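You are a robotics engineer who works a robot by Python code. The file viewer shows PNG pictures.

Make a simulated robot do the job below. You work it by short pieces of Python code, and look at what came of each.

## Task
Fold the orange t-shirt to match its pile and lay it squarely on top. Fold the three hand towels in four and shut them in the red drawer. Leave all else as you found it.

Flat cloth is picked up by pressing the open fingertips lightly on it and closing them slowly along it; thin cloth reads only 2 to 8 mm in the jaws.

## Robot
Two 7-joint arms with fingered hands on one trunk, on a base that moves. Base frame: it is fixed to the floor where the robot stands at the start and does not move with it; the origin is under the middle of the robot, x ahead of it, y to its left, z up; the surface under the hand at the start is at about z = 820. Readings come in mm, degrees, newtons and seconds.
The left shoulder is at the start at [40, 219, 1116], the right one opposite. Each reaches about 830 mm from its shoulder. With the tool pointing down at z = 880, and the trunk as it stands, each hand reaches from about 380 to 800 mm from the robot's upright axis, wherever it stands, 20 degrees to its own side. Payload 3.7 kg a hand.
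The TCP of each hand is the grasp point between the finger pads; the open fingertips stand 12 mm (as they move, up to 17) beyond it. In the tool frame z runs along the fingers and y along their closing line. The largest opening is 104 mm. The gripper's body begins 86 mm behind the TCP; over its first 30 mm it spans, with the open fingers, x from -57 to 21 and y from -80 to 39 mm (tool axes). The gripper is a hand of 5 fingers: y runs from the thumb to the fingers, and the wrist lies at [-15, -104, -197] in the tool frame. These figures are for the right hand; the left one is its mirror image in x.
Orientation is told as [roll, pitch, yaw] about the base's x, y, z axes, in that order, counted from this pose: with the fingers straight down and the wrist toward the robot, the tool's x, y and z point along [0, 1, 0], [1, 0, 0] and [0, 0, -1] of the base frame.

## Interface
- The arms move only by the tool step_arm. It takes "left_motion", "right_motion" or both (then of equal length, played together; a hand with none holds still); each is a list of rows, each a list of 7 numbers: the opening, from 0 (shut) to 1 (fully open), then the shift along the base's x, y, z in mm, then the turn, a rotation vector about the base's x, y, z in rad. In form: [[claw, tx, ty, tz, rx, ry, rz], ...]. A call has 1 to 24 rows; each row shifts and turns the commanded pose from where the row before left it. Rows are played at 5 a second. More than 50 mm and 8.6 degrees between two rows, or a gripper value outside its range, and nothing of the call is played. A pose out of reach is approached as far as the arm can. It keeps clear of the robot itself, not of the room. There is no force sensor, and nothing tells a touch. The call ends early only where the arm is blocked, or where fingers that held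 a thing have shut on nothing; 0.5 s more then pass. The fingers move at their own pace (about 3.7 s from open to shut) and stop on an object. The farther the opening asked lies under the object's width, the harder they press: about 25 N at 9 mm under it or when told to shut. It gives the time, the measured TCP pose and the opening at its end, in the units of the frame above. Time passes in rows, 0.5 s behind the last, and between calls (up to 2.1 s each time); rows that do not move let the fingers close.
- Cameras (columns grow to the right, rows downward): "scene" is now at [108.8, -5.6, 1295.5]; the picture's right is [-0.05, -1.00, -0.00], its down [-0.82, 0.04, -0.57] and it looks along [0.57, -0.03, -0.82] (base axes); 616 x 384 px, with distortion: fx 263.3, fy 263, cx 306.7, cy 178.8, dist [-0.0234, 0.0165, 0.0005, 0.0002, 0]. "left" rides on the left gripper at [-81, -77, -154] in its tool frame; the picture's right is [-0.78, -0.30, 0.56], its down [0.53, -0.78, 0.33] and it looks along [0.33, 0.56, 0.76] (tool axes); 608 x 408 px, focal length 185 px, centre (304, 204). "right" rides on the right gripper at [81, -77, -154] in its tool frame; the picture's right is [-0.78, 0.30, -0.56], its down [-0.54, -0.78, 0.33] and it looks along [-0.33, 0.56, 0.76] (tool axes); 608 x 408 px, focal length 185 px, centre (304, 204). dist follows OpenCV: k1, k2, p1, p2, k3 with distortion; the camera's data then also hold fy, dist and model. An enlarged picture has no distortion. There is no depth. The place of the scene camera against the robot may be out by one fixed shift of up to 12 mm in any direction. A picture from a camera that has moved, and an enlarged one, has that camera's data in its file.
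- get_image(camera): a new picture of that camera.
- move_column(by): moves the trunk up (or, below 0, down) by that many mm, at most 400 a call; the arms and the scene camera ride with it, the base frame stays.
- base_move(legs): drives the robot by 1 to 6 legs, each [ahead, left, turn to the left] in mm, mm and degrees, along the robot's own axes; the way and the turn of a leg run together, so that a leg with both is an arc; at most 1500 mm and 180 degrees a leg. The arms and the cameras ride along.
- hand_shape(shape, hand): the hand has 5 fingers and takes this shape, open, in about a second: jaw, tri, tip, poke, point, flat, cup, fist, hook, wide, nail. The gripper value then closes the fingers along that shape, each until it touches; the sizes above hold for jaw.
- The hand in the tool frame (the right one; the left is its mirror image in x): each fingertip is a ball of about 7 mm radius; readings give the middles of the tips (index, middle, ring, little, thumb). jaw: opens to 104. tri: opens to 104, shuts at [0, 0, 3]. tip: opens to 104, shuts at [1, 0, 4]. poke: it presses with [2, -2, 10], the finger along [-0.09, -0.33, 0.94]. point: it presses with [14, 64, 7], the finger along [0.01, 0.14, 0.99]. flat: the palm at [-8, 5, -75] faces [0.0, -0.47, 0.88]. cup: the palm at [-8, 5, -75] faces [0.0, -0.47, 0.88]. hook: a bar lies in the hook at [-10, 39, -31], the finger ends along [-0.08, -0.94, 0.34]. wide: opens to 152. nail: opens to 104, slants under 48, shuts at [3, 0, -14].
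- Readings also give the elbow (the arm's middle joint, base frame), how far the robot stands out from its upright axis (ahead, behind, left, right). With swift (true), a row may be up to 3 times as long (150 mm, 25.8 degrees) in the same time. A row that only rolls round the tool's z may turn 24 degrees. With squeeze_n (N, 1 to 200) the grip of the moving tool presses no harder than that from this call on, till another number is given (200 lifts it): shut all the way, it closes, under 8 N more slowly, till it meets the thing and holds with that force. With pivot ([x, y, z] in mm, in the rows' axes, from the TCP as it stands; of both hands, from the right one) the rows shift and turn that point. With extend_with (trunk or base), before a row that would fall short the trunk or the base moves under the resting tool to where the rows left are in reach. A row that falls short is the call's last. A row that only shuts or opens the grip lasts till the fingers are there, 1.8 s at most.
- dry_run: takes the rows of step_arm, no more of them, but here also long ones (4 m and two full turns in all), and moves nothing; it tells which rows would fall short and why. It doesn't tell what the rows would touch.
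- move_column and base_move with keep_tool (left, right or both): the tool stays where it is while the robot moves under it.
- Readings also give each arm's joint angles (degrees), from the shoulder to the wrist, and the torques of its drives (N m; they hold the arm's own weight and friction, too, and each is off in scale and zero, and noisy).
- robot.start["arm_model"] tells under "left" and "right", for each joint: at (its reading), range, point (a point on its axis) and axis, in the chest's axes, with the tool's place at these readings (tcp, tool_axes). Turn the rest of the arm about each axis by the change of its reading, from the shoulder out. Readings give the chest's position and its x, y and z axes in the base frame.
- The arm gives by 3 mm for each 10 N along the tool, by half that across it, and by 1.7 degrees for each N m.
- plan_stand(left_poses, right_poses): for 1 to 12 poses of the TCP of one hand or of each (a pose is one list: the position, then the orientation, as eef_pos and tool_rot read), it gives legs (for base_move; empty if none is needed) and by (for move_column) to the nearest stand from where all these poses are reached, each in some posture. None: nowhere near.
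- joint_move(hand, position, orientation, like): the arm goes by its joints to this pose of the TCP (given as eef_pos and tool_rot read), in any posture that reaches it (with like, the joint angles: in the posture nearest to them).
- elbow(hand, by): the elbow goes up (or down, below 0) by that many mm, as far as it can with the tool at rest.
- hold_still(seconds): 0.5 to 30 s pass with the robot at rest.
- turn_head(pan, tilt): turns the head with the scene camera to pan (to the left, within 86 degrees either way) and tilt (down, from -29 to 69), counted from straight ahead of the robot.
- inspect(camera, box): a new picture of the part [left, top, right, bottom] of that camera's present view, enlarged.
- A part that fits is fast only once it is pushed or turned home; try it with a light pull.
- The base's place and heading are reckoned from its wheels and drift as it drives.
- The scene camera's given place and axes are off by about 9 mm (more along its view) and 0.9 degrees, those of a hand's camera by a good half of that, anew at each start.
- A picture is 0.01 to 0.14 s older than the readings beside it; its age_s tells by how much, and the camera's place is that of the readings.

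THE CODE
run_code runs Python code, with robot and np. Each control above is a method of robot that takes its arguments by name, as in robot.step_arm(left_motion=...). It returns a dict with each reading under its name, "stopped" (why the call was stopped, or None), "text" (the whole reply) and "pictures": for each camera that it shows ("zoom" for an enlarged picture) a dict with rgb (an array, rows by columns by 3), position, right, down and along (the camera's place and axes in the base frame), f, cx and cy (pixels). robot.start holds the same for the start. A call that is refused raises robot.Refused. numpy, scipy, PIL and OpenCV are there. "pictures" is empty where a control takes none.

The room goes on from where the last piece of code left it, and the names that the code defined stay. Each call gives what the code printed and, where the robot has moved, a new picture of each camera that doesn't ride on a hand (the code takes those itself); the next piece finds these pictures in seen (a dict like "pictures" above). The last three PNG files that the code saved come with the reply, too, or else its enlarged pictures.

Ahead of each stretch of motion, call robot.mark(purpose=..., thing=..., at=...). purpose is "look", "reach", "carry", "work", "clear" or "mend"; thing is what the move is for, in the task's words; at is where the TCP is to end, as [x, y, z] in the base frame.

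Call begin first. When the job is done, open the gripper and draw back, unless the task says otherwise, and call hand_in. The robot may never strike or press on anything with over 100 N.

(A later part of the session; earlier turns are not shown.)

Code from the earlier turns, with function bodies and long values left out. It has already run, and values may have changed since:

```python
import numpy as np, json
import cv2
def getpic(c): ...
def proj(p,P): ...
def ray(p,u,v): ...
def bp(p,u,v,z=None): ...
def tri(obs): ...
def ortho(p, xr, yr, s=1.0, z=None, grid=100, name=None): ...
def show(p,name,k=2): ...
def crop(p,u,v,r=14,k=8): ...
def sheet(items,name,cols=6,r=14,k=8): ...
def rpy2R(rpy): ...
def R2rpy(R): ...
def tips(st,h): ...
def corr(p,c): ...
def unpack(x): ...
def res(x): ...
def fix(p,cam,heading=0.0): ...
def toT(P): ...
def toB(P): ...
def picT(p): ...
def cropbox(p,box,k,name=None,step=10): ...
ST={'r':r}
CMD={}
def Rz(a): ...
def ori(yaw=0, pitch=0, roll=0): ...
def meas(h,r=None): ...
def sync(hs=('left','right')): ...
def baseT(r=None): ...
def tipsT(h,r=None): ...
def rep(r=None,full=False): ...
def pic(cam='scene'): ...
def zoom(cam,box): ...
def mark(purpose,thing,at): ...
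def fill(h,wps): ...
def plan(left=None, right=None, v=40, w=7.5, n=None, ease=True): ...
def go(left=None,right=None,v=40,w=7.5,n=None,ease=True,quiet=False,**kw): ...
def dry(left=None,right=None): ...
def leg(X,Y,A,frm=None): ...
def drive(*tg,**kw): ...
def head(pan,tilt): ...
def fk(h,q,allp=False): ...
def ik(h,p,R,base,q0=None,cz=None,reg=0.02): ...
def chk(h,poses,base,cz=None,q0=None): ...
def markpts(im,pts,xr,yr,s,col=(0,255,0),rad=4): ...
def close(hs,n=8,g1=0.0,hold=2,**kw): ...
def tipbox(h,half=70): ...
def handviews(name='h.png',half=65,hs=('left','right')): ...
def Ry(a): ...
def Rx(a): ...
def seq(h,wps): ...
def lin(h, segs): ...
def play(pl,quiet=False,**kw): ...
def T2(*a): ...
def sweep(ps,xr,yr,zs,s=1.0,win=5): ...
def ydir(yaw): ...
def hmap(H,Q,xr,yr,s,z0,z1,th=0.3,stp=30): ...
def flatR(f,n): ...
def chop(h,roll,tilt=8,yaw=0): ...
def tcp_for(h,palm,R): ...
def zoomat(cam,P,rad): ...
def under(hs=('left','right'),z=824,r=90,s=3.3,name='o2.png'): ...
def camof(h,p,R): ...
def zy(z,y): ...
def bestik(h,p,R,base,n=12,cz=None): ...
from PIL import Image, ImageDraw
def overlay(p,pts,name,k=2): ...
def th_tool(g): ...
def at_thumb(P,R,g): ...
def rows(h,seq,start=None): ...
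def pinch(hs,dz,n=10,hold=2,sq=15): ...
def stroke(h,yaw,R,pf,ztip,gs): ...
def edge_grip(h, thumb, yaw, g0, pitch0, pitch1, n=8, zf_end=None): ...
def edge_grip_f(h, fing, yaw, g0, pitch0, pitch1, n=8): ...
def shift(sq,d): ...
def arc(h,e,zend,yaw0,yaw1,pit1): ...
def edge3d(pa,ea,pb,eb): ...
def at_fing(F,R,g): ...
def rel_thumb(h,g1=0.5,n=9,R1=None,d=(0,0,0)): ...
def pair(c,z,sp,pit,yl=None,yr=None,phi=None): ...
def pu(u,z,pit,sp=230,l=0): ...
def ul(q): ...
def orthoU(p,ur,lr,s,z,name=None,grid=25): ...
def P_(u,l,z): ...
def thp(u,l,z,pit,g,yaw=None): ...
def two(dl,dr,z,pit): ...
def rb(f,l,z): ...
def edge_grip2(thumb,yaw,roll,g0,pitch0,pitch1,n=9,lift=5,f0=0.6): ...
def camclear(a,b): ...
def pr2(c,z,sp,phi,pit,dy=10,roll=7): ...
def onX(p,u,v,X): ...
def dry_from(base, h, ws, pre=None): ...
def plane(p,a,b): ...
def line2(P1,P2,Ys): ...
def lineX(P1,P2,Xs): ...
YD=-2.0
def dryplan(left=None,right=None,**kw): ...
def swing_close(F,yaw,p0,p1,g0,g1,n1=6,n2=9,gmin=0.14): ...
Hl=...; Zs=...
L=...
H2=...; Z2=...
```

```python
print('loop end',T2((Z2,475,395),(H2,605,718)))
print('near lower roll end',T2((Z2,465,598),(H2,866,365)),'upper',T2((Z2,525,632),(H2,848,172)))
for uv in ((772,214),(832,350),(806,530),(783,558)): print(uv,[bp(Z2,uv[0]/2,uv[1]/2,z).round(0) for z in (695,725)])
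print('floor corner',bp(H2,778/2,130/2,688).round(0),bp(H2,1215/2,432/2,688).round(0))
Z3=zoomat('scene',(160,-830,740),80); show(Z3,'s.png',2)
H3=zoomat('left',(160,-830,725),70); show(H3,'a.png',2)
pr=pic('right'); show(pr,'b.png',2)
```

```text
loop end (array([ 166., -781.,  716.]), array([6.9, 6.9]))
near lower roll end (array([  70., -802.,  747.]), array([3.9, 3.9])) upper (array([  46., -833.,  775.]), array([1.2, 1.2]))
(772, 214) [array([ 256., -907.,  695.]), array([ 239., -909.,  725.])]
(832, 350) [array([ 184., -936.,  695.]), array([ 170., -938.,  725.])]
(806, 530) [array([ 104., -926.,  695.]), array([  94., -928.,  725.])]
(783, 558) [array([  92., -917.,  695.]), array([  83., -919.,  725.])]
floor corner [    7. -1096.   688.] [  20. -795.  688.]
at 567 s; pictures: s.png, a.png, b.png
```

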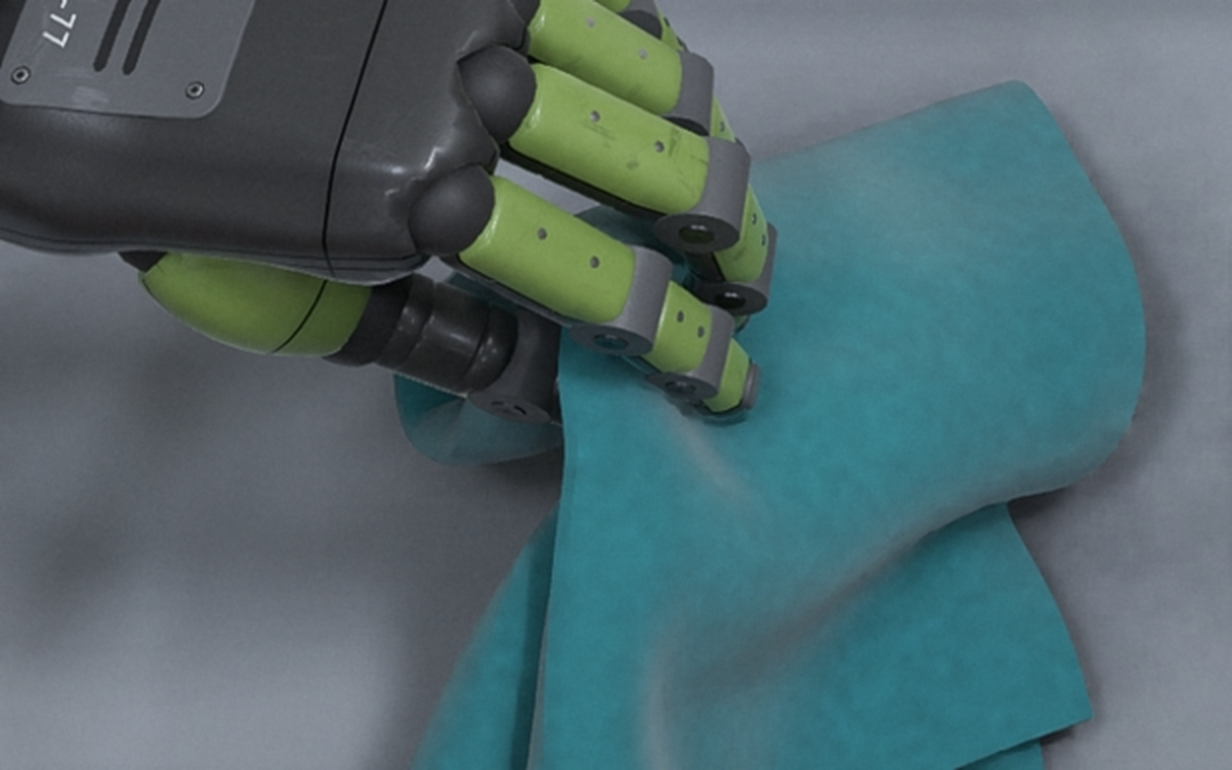

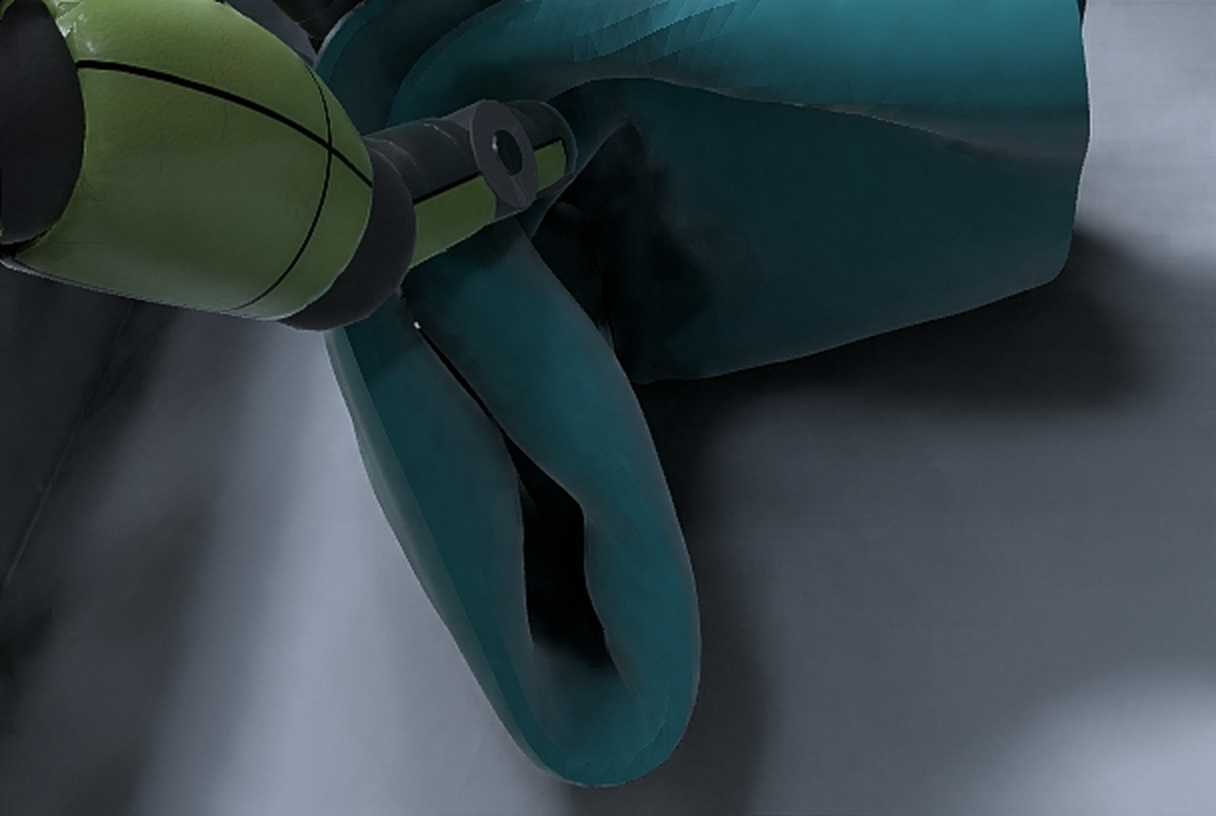

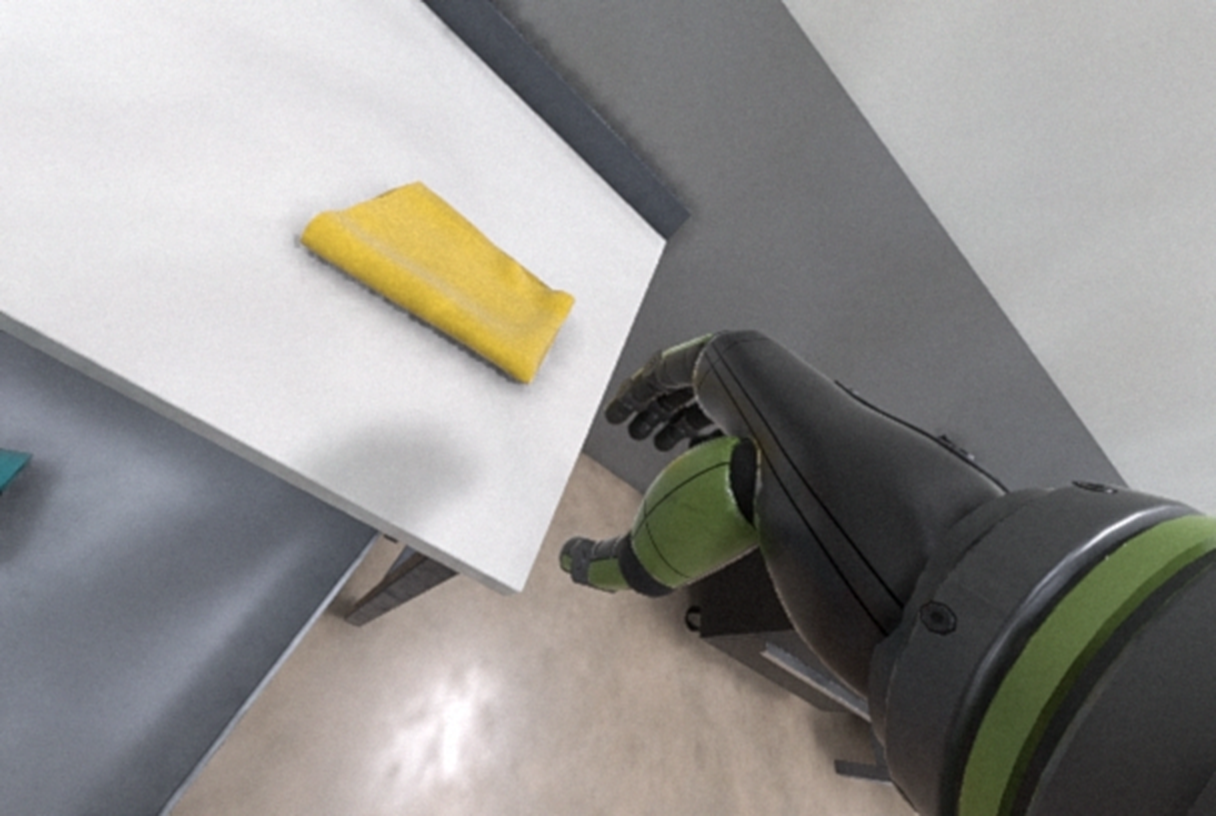

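```python
L=[((150,-805,745),ori(YD-92,-33),0),((153,-775,722),ori(YD-90,-28),0)]
go(left=L,v=14,w=6)
H2=zoomat('left',(150,-820,705),150); show(H2,'a.png',2)
Z2=zoomat('scene',(150,-820,720),160); show(Z2,'s.png',2)
```

```text
t 569.0 stopped: None base [-216.99 -960.89   -1.9 ] chest z 1154.1
  left T [ 152.  -775.5  722.4] rpy [ -0.1 -28.1 -92.2] err [-1.  -0.5  0.4] w 1.6 tipz [722.9 722.7 722.5 734.9 715. ] elb [  10. -491. 1070.]
  right T [  290.8 -1189.4   975.7] rpy [ 0.1 -9.8  1.6] err [0.1 0.4 0.1] w 62.5 tipz [978.2 978.4 981.7 994.6 965.3] elb [  -10. -1393.   992.]
at 569 s; pictures: scene, a.png, s.png
```

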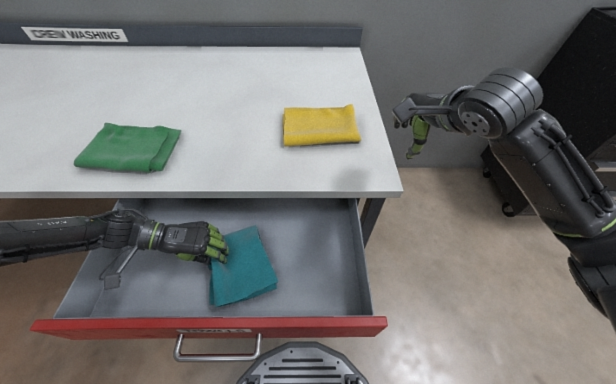

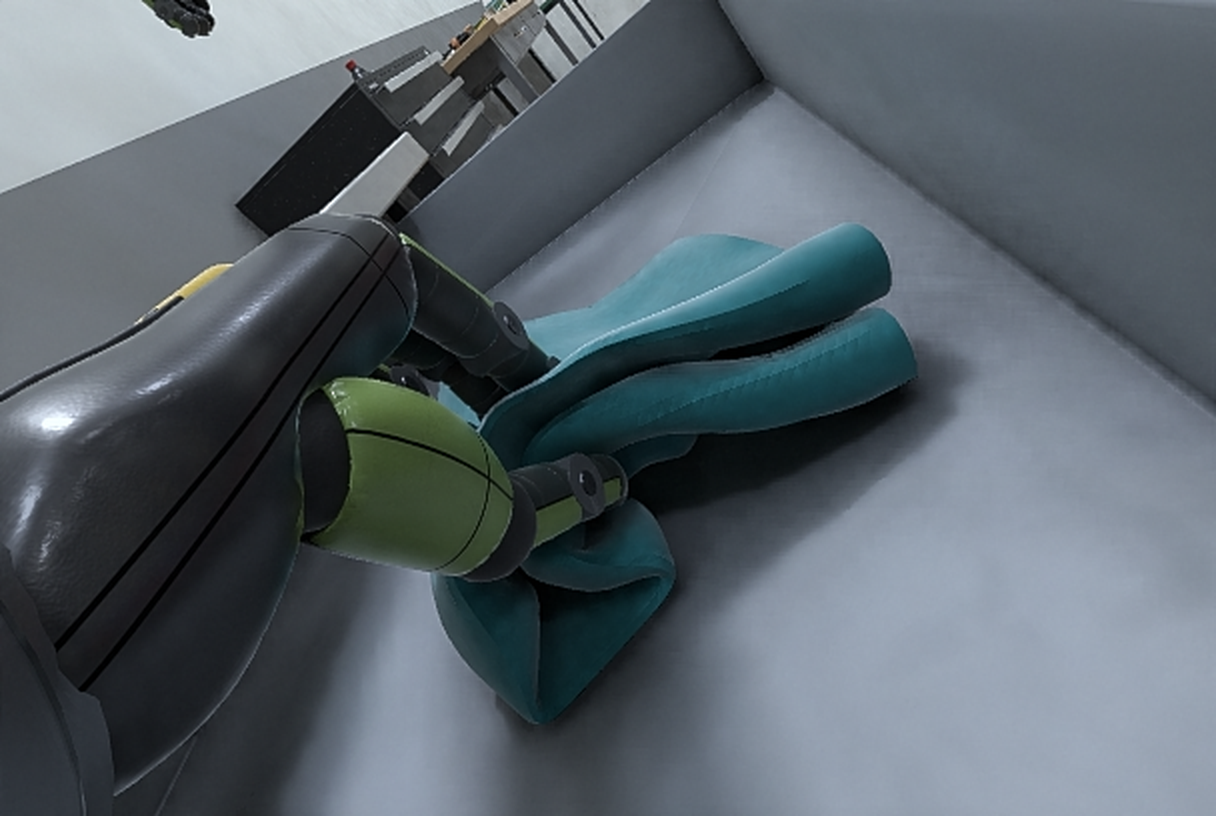

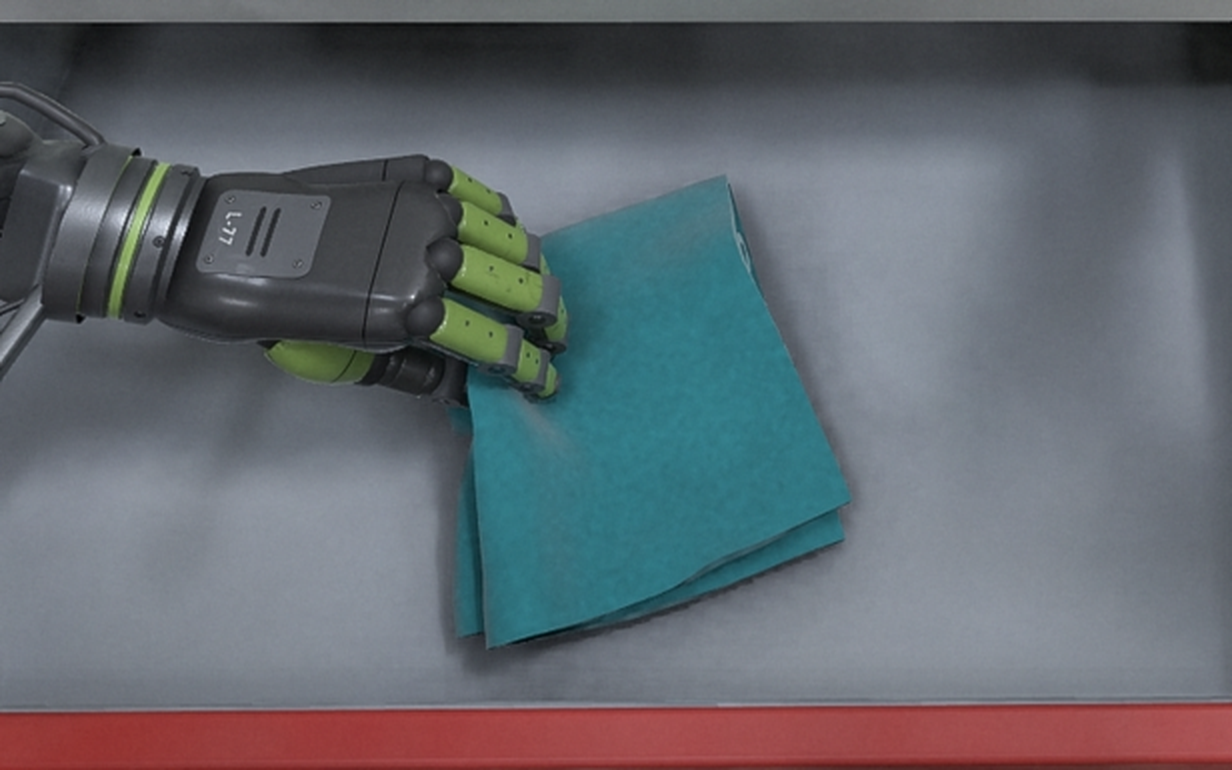

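```python
for uv in ((727,177),(850,502),(843,541),(489,648),(457,637),(540,235)): print(uv,bp(Z2,uv[0]/2,uv[1]/2,705).round(0))
for uv in ((540,722),(675,575),(640,500),(437,585)): print('L',uv,[bp(H2,uv[0]/2,uv[1]/2,z).round(0) for z in (690,705,720)])
Z3=zoomat('scene',(215,-840,705),60); show(Z3,'s.png',2)
H3=zoomat('left',(175,-770,700),55); show(H3,'a.png',2)
```

```text
(727, 177) [ 258. -853.  705.]
(850, 502) [ 103. -916.  705.]
(843, 541) [  88. -914.  705.]
(489, 648) [  53. -778.  705.]
(457, 637) [  57. -765.  705.]
(540, 235) [ 230. -769.  705.]
L (540, 722) [array([ 193., -729.,  690.]), array([ 179., -718.,  705.]), array([ 165., -707.,  720.])]
L (675, 575) [array([ 143., -751.,  690.]), array([ 135., -738.,  705.]), array([ 127., -724.,  720.])]
L (640, 500) [array([ 151., -786.,  690.]), array([ 142., -768.,  705.]), array([ 134., -751.,  720.])]
L (437, 585) [array([ 252., -805.,  690.]), array([ 231., -785.,  705.]), array([ 211., -765.,  720.])]
at 569 s; pictures: s.png, a.png
```

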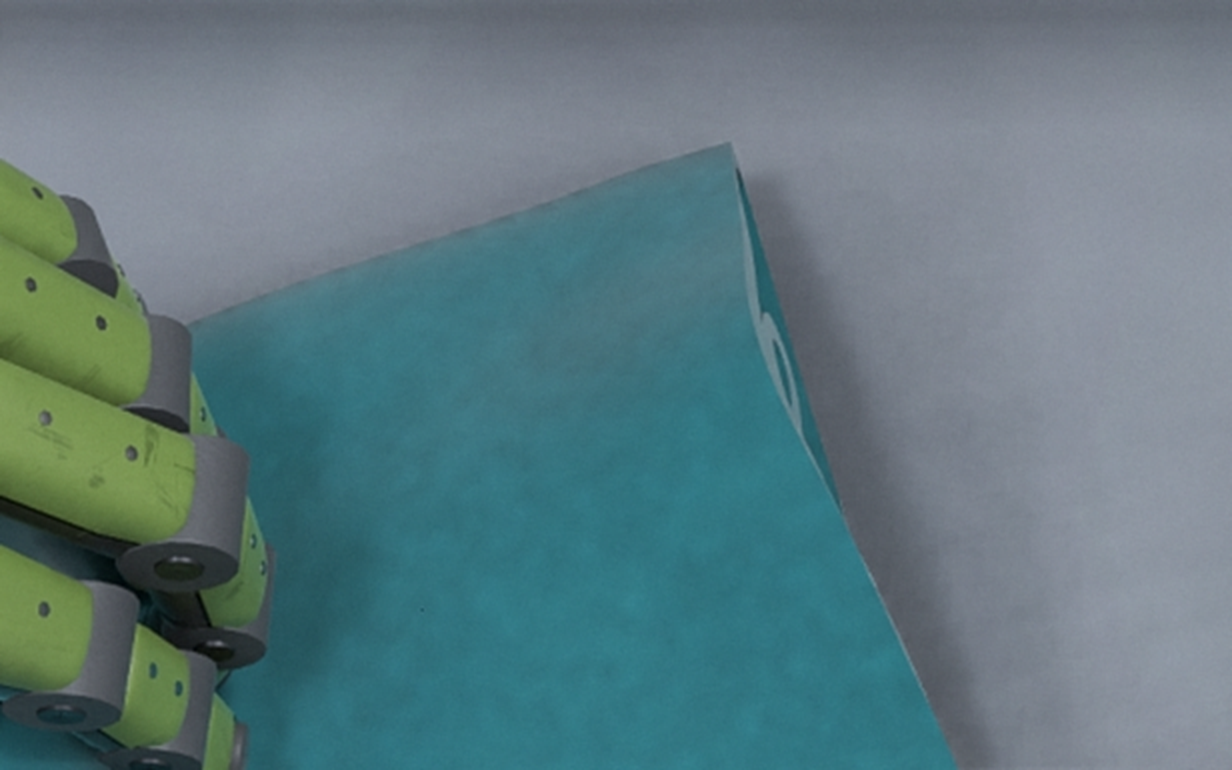

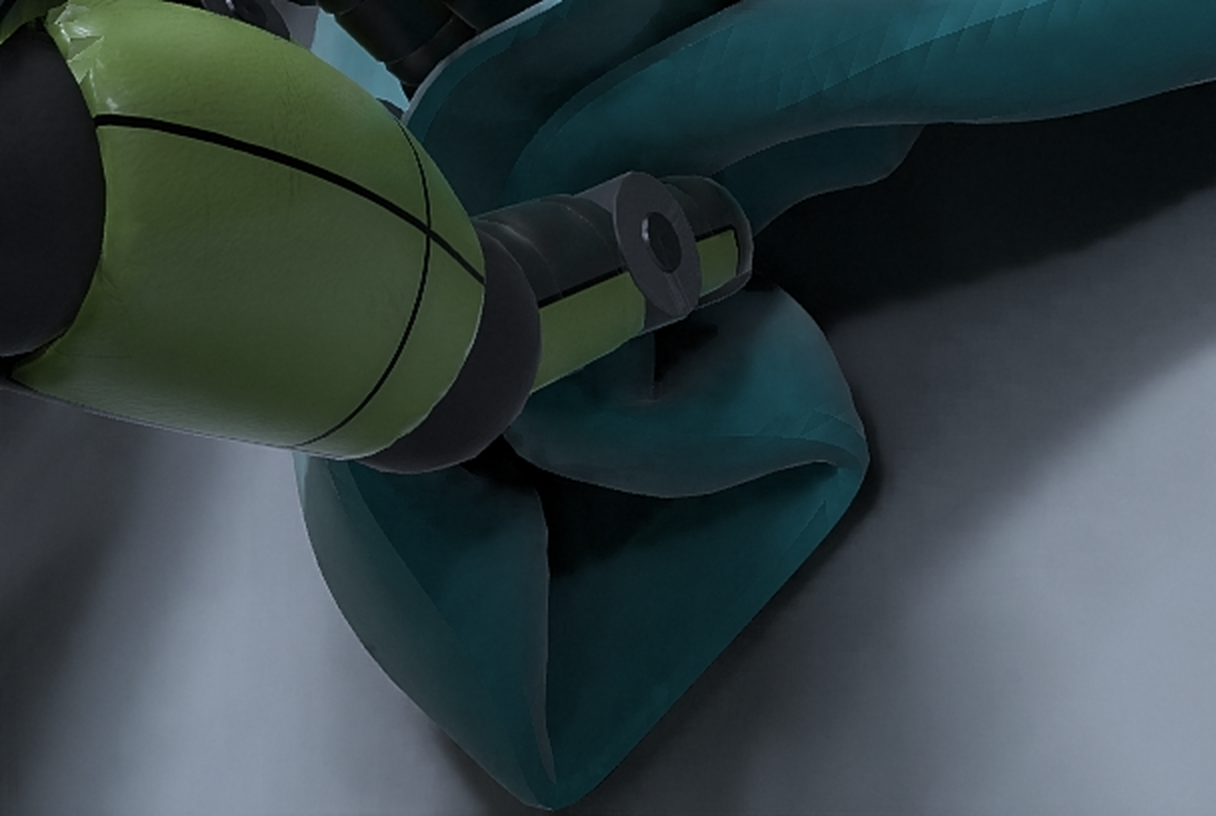

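```python
L=[((152,-755,775),ori(YD-90,-20),0),((152,-715,840),ori(YD-92,-6),0),((152,-690,885),ori(YD-95,6),0)]
if dryplan(left=L+[((152,-720,830),ori(YD-95,10),0),((152,-780,775),ori(YD-92,14),0),((152,-847,720),ori(YD-90,16),0)],v=22):
    mark('mend','teal hand towel',(152,-847,720))
    go(left=L,v=24,w=6)
    H2=zoomat('left',(150,-690,800),150); show(H2,'a.png',2)
    Z2=zoomat('scene',(150,-690,820),160); show(Z2,'s.png',2)
```

```text
21 rows: every row is in reach
t 571.3 stopped: None base [-216.99 -960.89   -1.9 ] chest z 1154.2
  left T [ 151.5 -689.8  885.7] rpy [ -0.3   5.8 -96.7] err [-0.5  0.2  0.7] w 0.0 tipz [880.7 882.  884.2 897.2 883.7] elb [ -55. -445. 1173.]
  right T [  290.9 -1189.3   975.6] rpy [ 0.1 -9.8  1.6] err [0.1 0.5 0. ] w 62.5 tipz [978.1 978.3 981.6 994.5 965.2] elb [  -10. -1393.   992.]
at 572 s; pictures: scene, a.png, s.png
```

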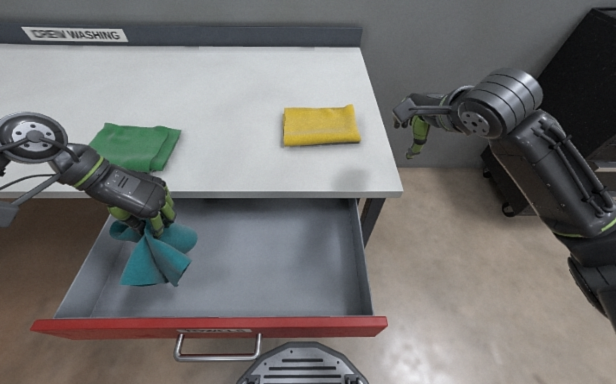

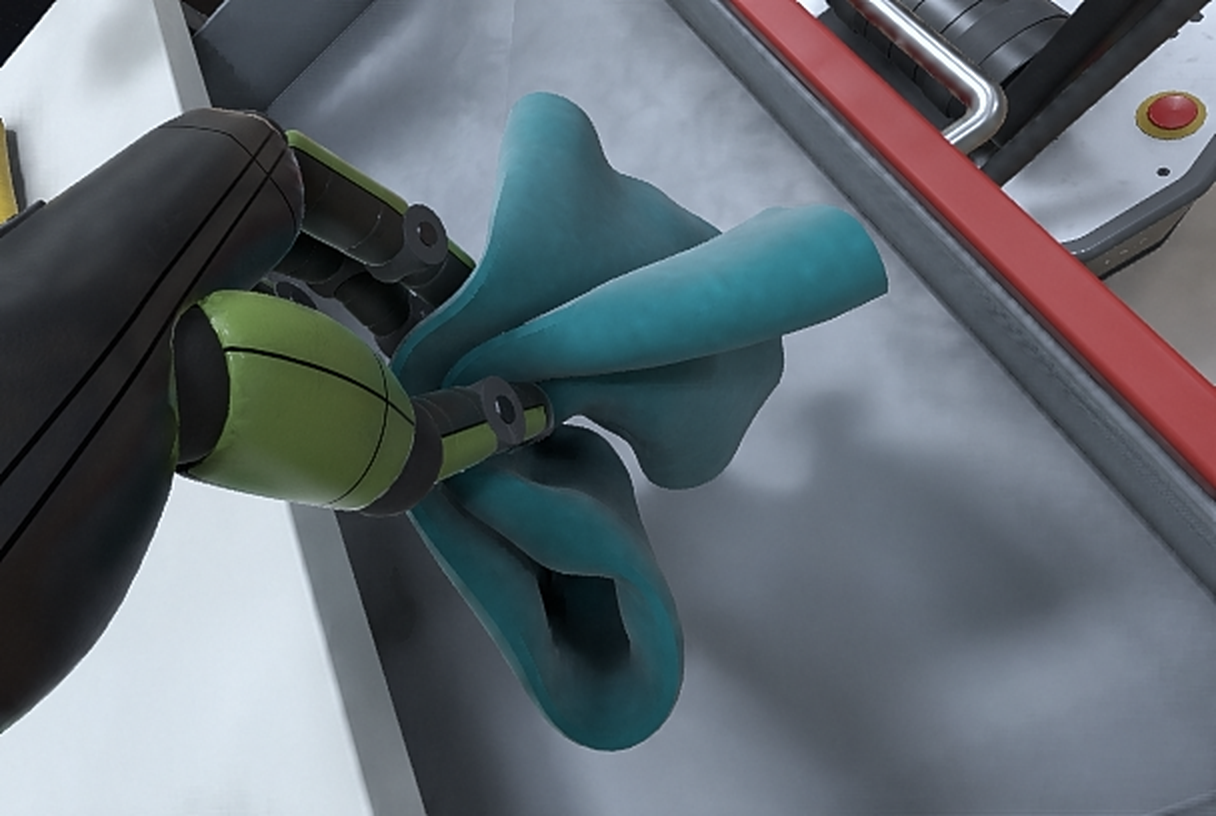

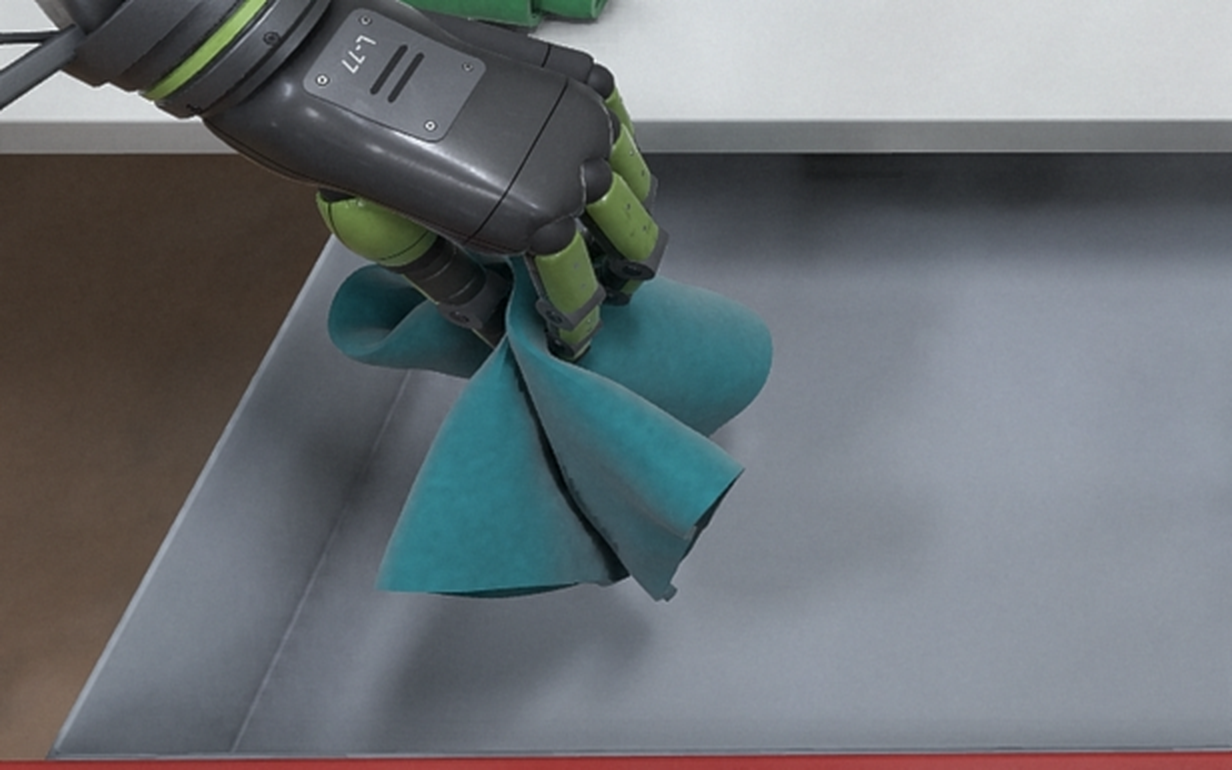

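```python
L=[((165,-735,950),ori(YD-88,-15),0),((280,-785,1012),ori(YD-50,-32),0),((400,-790,1015),ori(YD+8,-42),0)]
Rr=[((300,-1160,985),ori(2,-8,20),0.6),((350,-1070,975),ori(2,-4,55),0.6),((395,-985,955),ori(2,0,82),0.6)]
if dryplan(left=L,right=Rr,v=26,w=6):
    mark('mend','teal hand towel',L[-1][0])
    go(left=L,right=Rr,v=26,w=6)
    H2=zoomat('left',(400,-820,940),150); show(H2,'a.png',2)
    R2=zoomat('right',(400,-830,940),150); show(R2,'b.png',2)
    Z2=zoomat('scene',(400,-840,950),150); show(Z2,'s.png',2)
```

```text
22 rows: every row is in reach
t 579.4 stopped: None base [-216.99 -960.89   -1.9 ] chest z 1154.8
  left T [ 399.8 -790.7 1015.3] rpy [  0.2 -42.1   5.7] err [-0.2 -0.7  0.3] w 0.0 tipz [1018.7 1017.8 1015.9 1026.3 1006.6] elb [  81. -549. 1208.]
  right T [ 394.9 -986.   953.8] rpy [81.8  0.1  1.8] err [-0.1 -1.  -1.2] w 62.5 tipz [958.7 942.3 927.1 912.8 953.4] elb [   12. -1247.   912.]
at 580 s; pictures: scene, a.png, b.png, s.png
```

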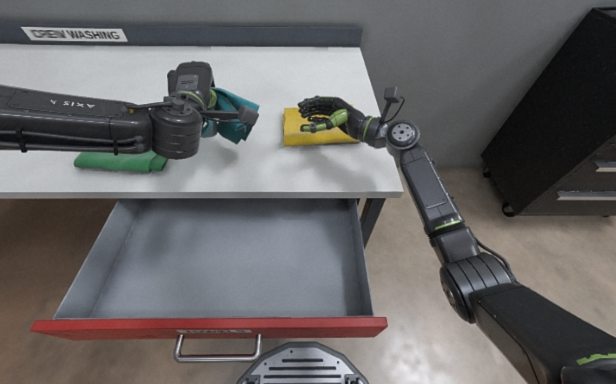

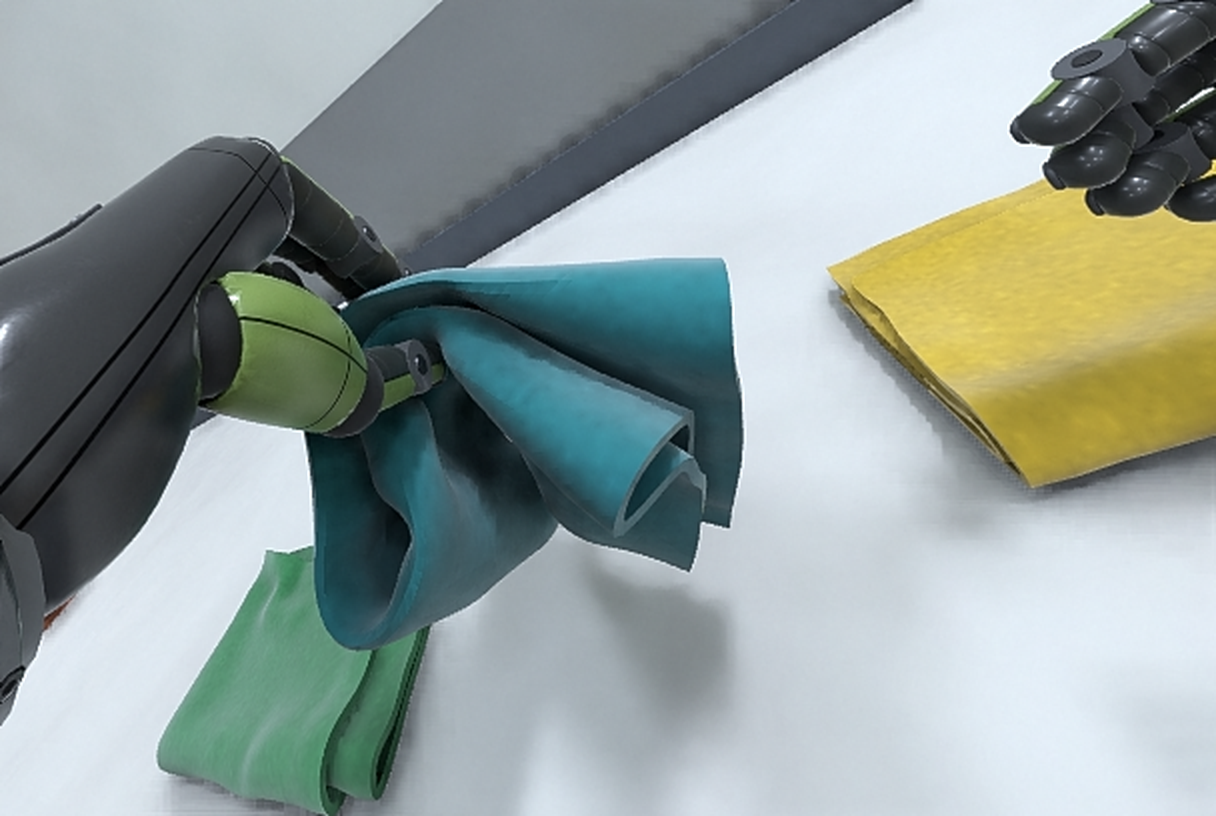

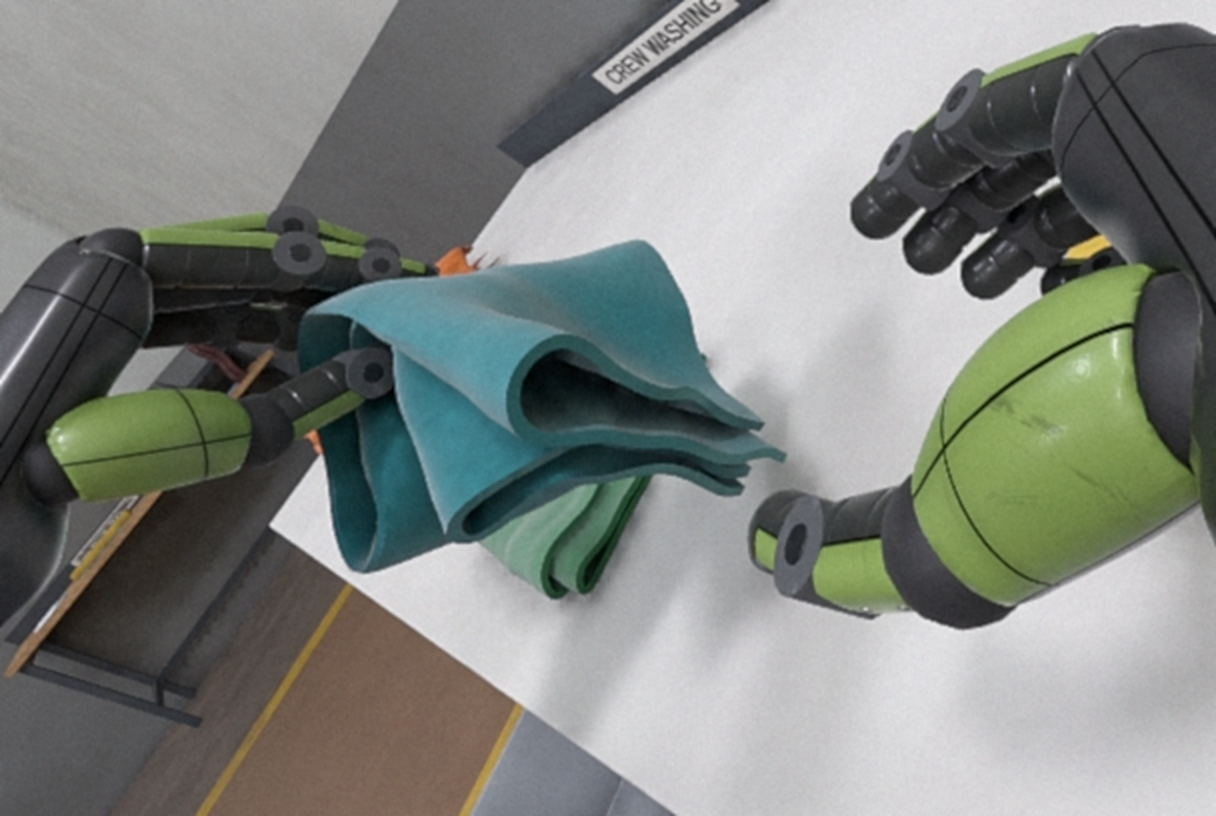

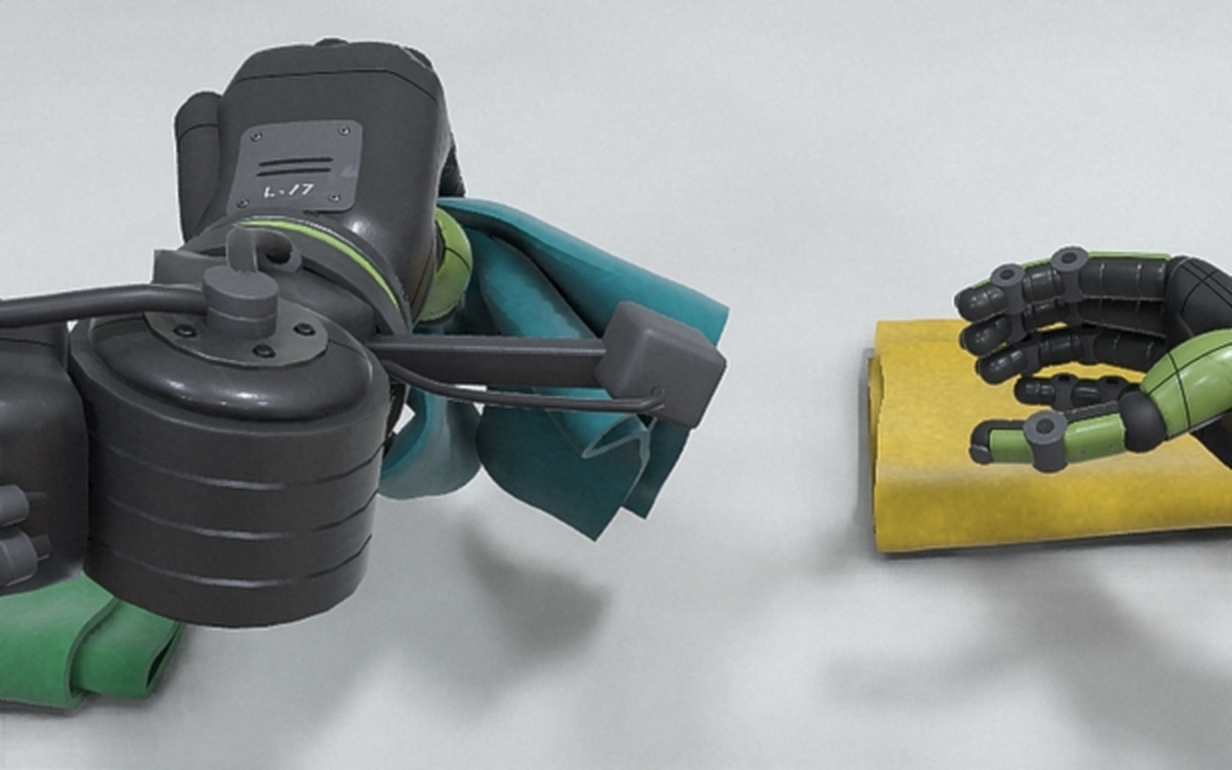

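```python
print('upper roll',T2((R2,530,355),(H2,722,260),(Z2,727,308)))
print('upper corner',T2((R2,783,458),(H2,730,526),(Z2,646,518)))
print('lower roll',T2((R2,450,535),(H2,617,535),(Z2,583,455)))
print('lower corner',T2((R2,741,492),(H2,691,570),(Z2,596,541)))
print('lower mid (crest)',T2((R2,600,450),(H2,692,413)),T2((R2,655,468),(H2,700,470),(Z2,648,432)))
print('upper mid',T2((R2,650,395),(H2,742,400)))
print('loop end',T2((R2,365,570),(H2,365,648),(Z2,400,495)))
print('ridge end',T2((R2,640,242),(H2,455,420)))
```

```text
upper roll (array([ 389., -888.,  995.]), array([3.5, 3.4, 0.8]))
upper corner (array([ 419., -834.,  866.]), array([2.4, 2.7, 0.9]))
lower roll (array([ 342., -836.,  969.]), array([1.1, 1.3, 2.3]))
lower corner (array([ 404., -814.,  867.]), array([2.6, 2.8, 0.9]))
lower mid (crest) (array([ 384., -859.,  953.]), array([5.8, 5.8])) (array([ 390., -849.,  929.]), array([7.9, 2.2, 5.8]))
upper mid (array([ 400., -871.,  945.]), array([0.8, 0.8]))
loop end (array([ 323., -770.,  972.]), array([2.6, 8.1, 7.3]))
ridge end (array([ 524., -688.,  911.]), array([7., 7.]))
at 580 s; pictures: none, as the robot has not moved
```

```python
a_=np.array([0.0,0.94,0.33]); a_/=np.linalg.norm(a_); n_=np.array([0.98,-0.05,0.18]); n_-=a_*(n_@a_); n_/=np.linalg.norm(n_)
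Rg=np.column_stack([np.cross(n_,a_),n_,a_]); print(R2rpy(Rg),np.linalg.det(Rg))
Gp=np.array([399,-821,944+65.])
L=[(CMD['left'][0]+[0,0,65],CMD['left'][1],0)]; Rr=[(Gp-a_*80,Rg,0.48)]
dry(right=Rr+[(Gp,Rg,0.48)],left=L+L)
if dryplan(left=L,right=Rr,v=22,w=6):
    mark('mend','teal hand towel',Gp)
    go(left=L,right=Rr,v=22,w=6)
    H2=zoomat('left',(400,-850,1000),130); show(H2,'a.png',2)
    R2=zoomat('right',(400,-850,1000),110); show(R2,'b.png',2)
    Z2=zoomat('scene',(400,-850,1010),130); show(Z2,'s.png',2)
```

```text
[109.66 -10.15  -3.61] 1.0000000000000002
every row is in reach
left fingertips at the last pose, as now bent (base frame): [[623.0, -637.0, 1084.0], [617.0, -627.0, 1084.0], [603.0, -614.0, 1081.0], [589.0, -605.0, 1092.0], [605.0, -642.0, 1072.0]]
right fingertips at the last pose, as now bent (base frame): [[654.0, -661.0, 1022.0], [655.0, -655.0, 1006.0], [659.0, -653.0, 990.0], [665.0, -657.0, 972.0], [581.0, -677.0, 1003.0]]
6 rows: every row is in reach
t 581.6 stopped: None base [-216.99 -960.89   -1.9 ] chest z 1153.8
  left T [ 399.7 -789.8 1080.5] rpy [  0.3 -42.1   5.8] err [-0.3  0.2  0.5] w 0.0 tipz [1083.9 1083.1 1081.1 1091.6 1071.8] elb [  66. -542. 1239.]
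  right T [ 399.2 -897.3  982. ] rpy [109.8 -10.1  -3.6] err [ 0.2 -0.8 -0.5] w 49.6 tipz [994.3 978.9 962.7 944.  977.2] elb [   11. -1134.   905.]
at 582 s; pictures: scene, a.png, b.png, s.png
```

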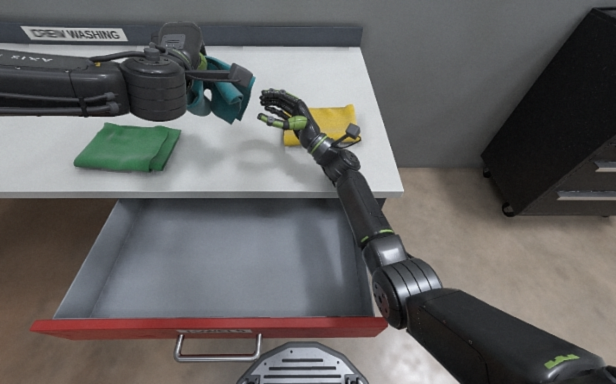

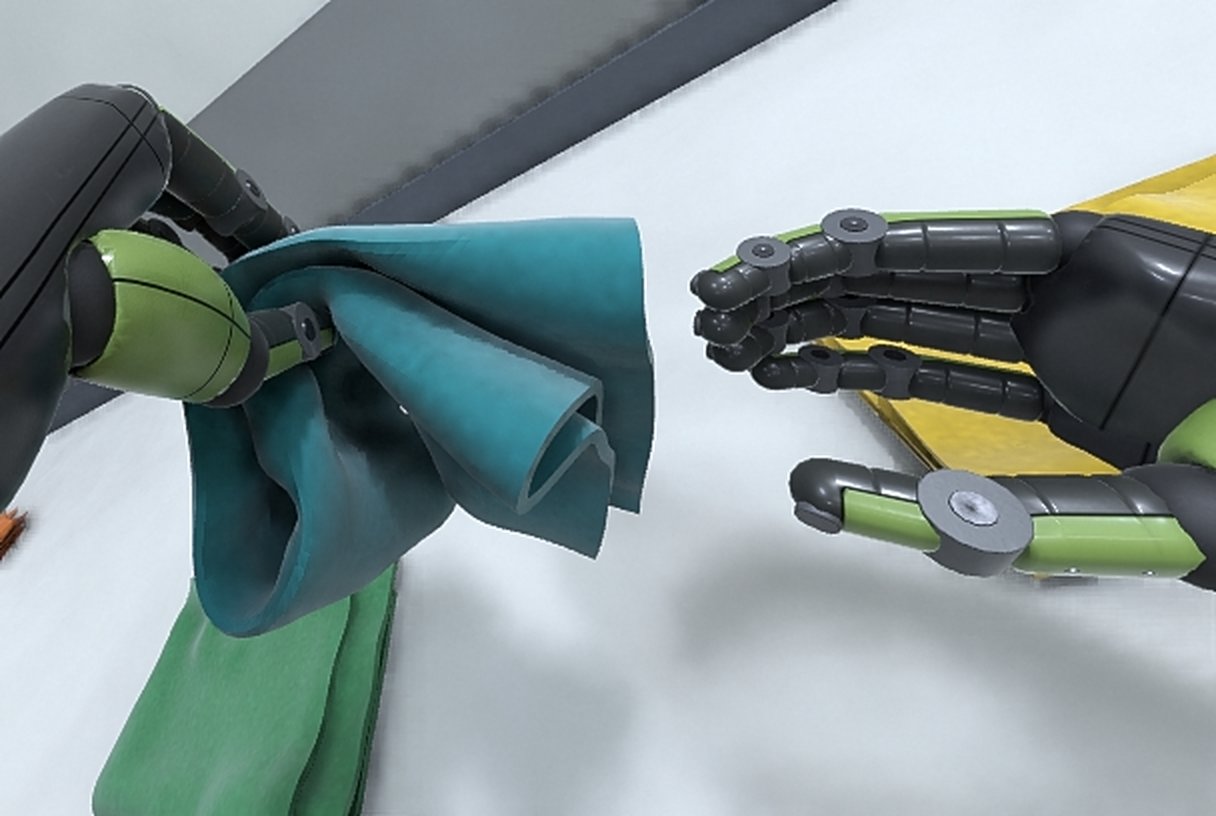

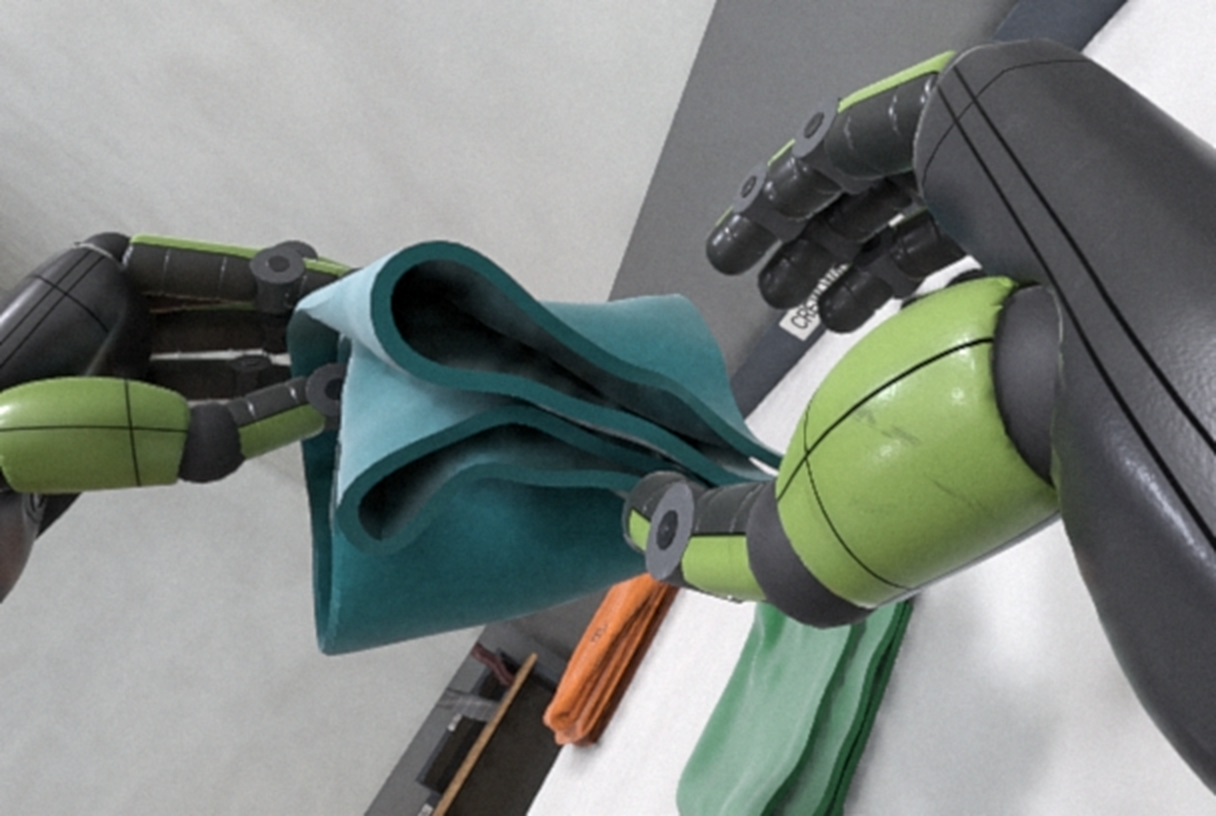

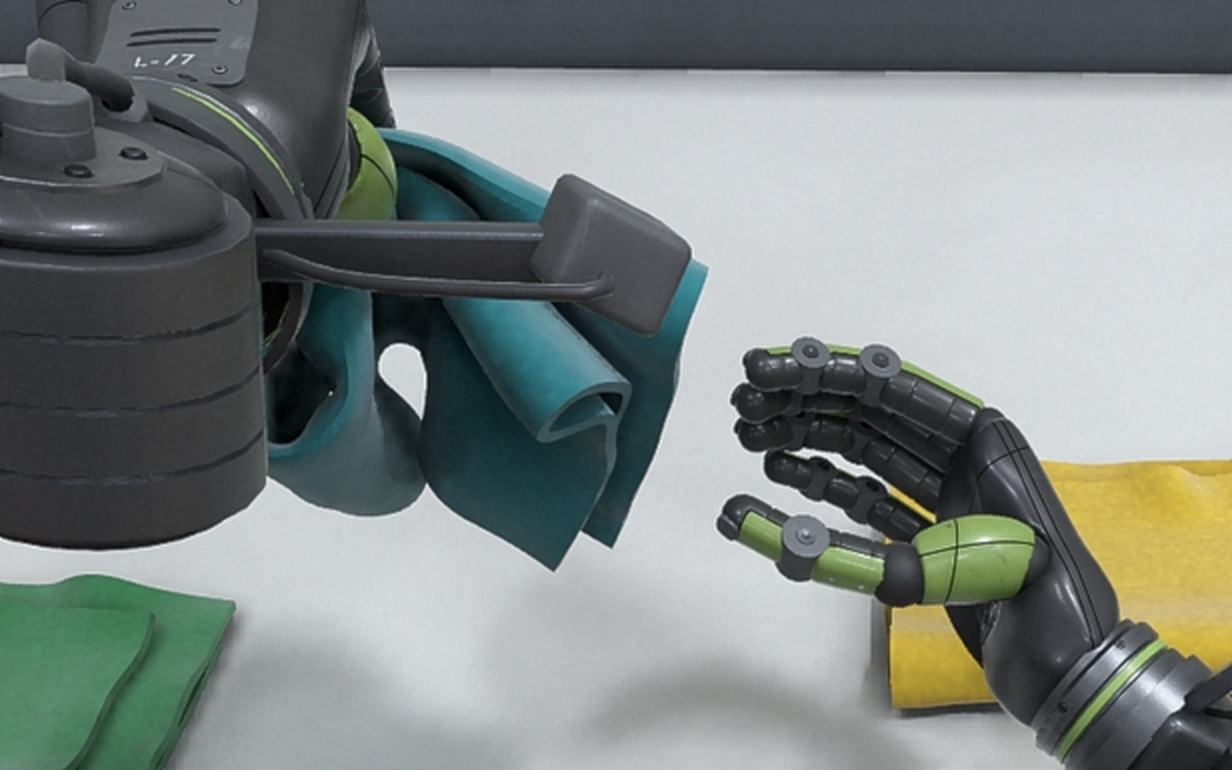

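```python
print('edge pts: lower outer ply',T2((R2,560,475),(H2,612,470),(Z2,612,455)),' upper outer',T2((R2,620,368),(H2,654,400),(Z2,672,400)))
tl=np.array(ST['r']['right_fingertips'])
def draw(p,pts,cols,k=2):
    im=np.array(Image.fromarray(p['rgb']).resize((p['rgb'].shape[1]*k,p['rgb'].shape[0]*k),Image.LANCZOS))
    for P,c in zip(pts,cols):
        uv,z=proj(p,np.array(P,float)); cv2.circle(im,(int(uv[0]*k),int(uv[1]*k)),int(7*p['f']/z*k),c,1)
    return im
pts=[];cols=[]
for d,c in ((45,(255,255,0)),(22,(255,128,0)),(0,(255,0,0))):
    for i in (0,1,4): pts.append(Gp-a_*d+Rg@tl[i]); cols.append(c)
Image.fromarray(draw(R2,pts,cols)).save('b.png'); Image.fromarray(draw(H2,pts,cols)).save('a.png'); Image.fromarray(draw(Z2,pts,cols)).save('s.png')
```

```text
edge pts: lower outer ply (array([ 378., -848., 1001.]), array([1.1, 1. , 1.2]))  upper outer (array([ 402., -866., 1002.]), array([2.1, 4.6, 2.6]))
at 582 s; pictures: b.png, a.png, s.png
```

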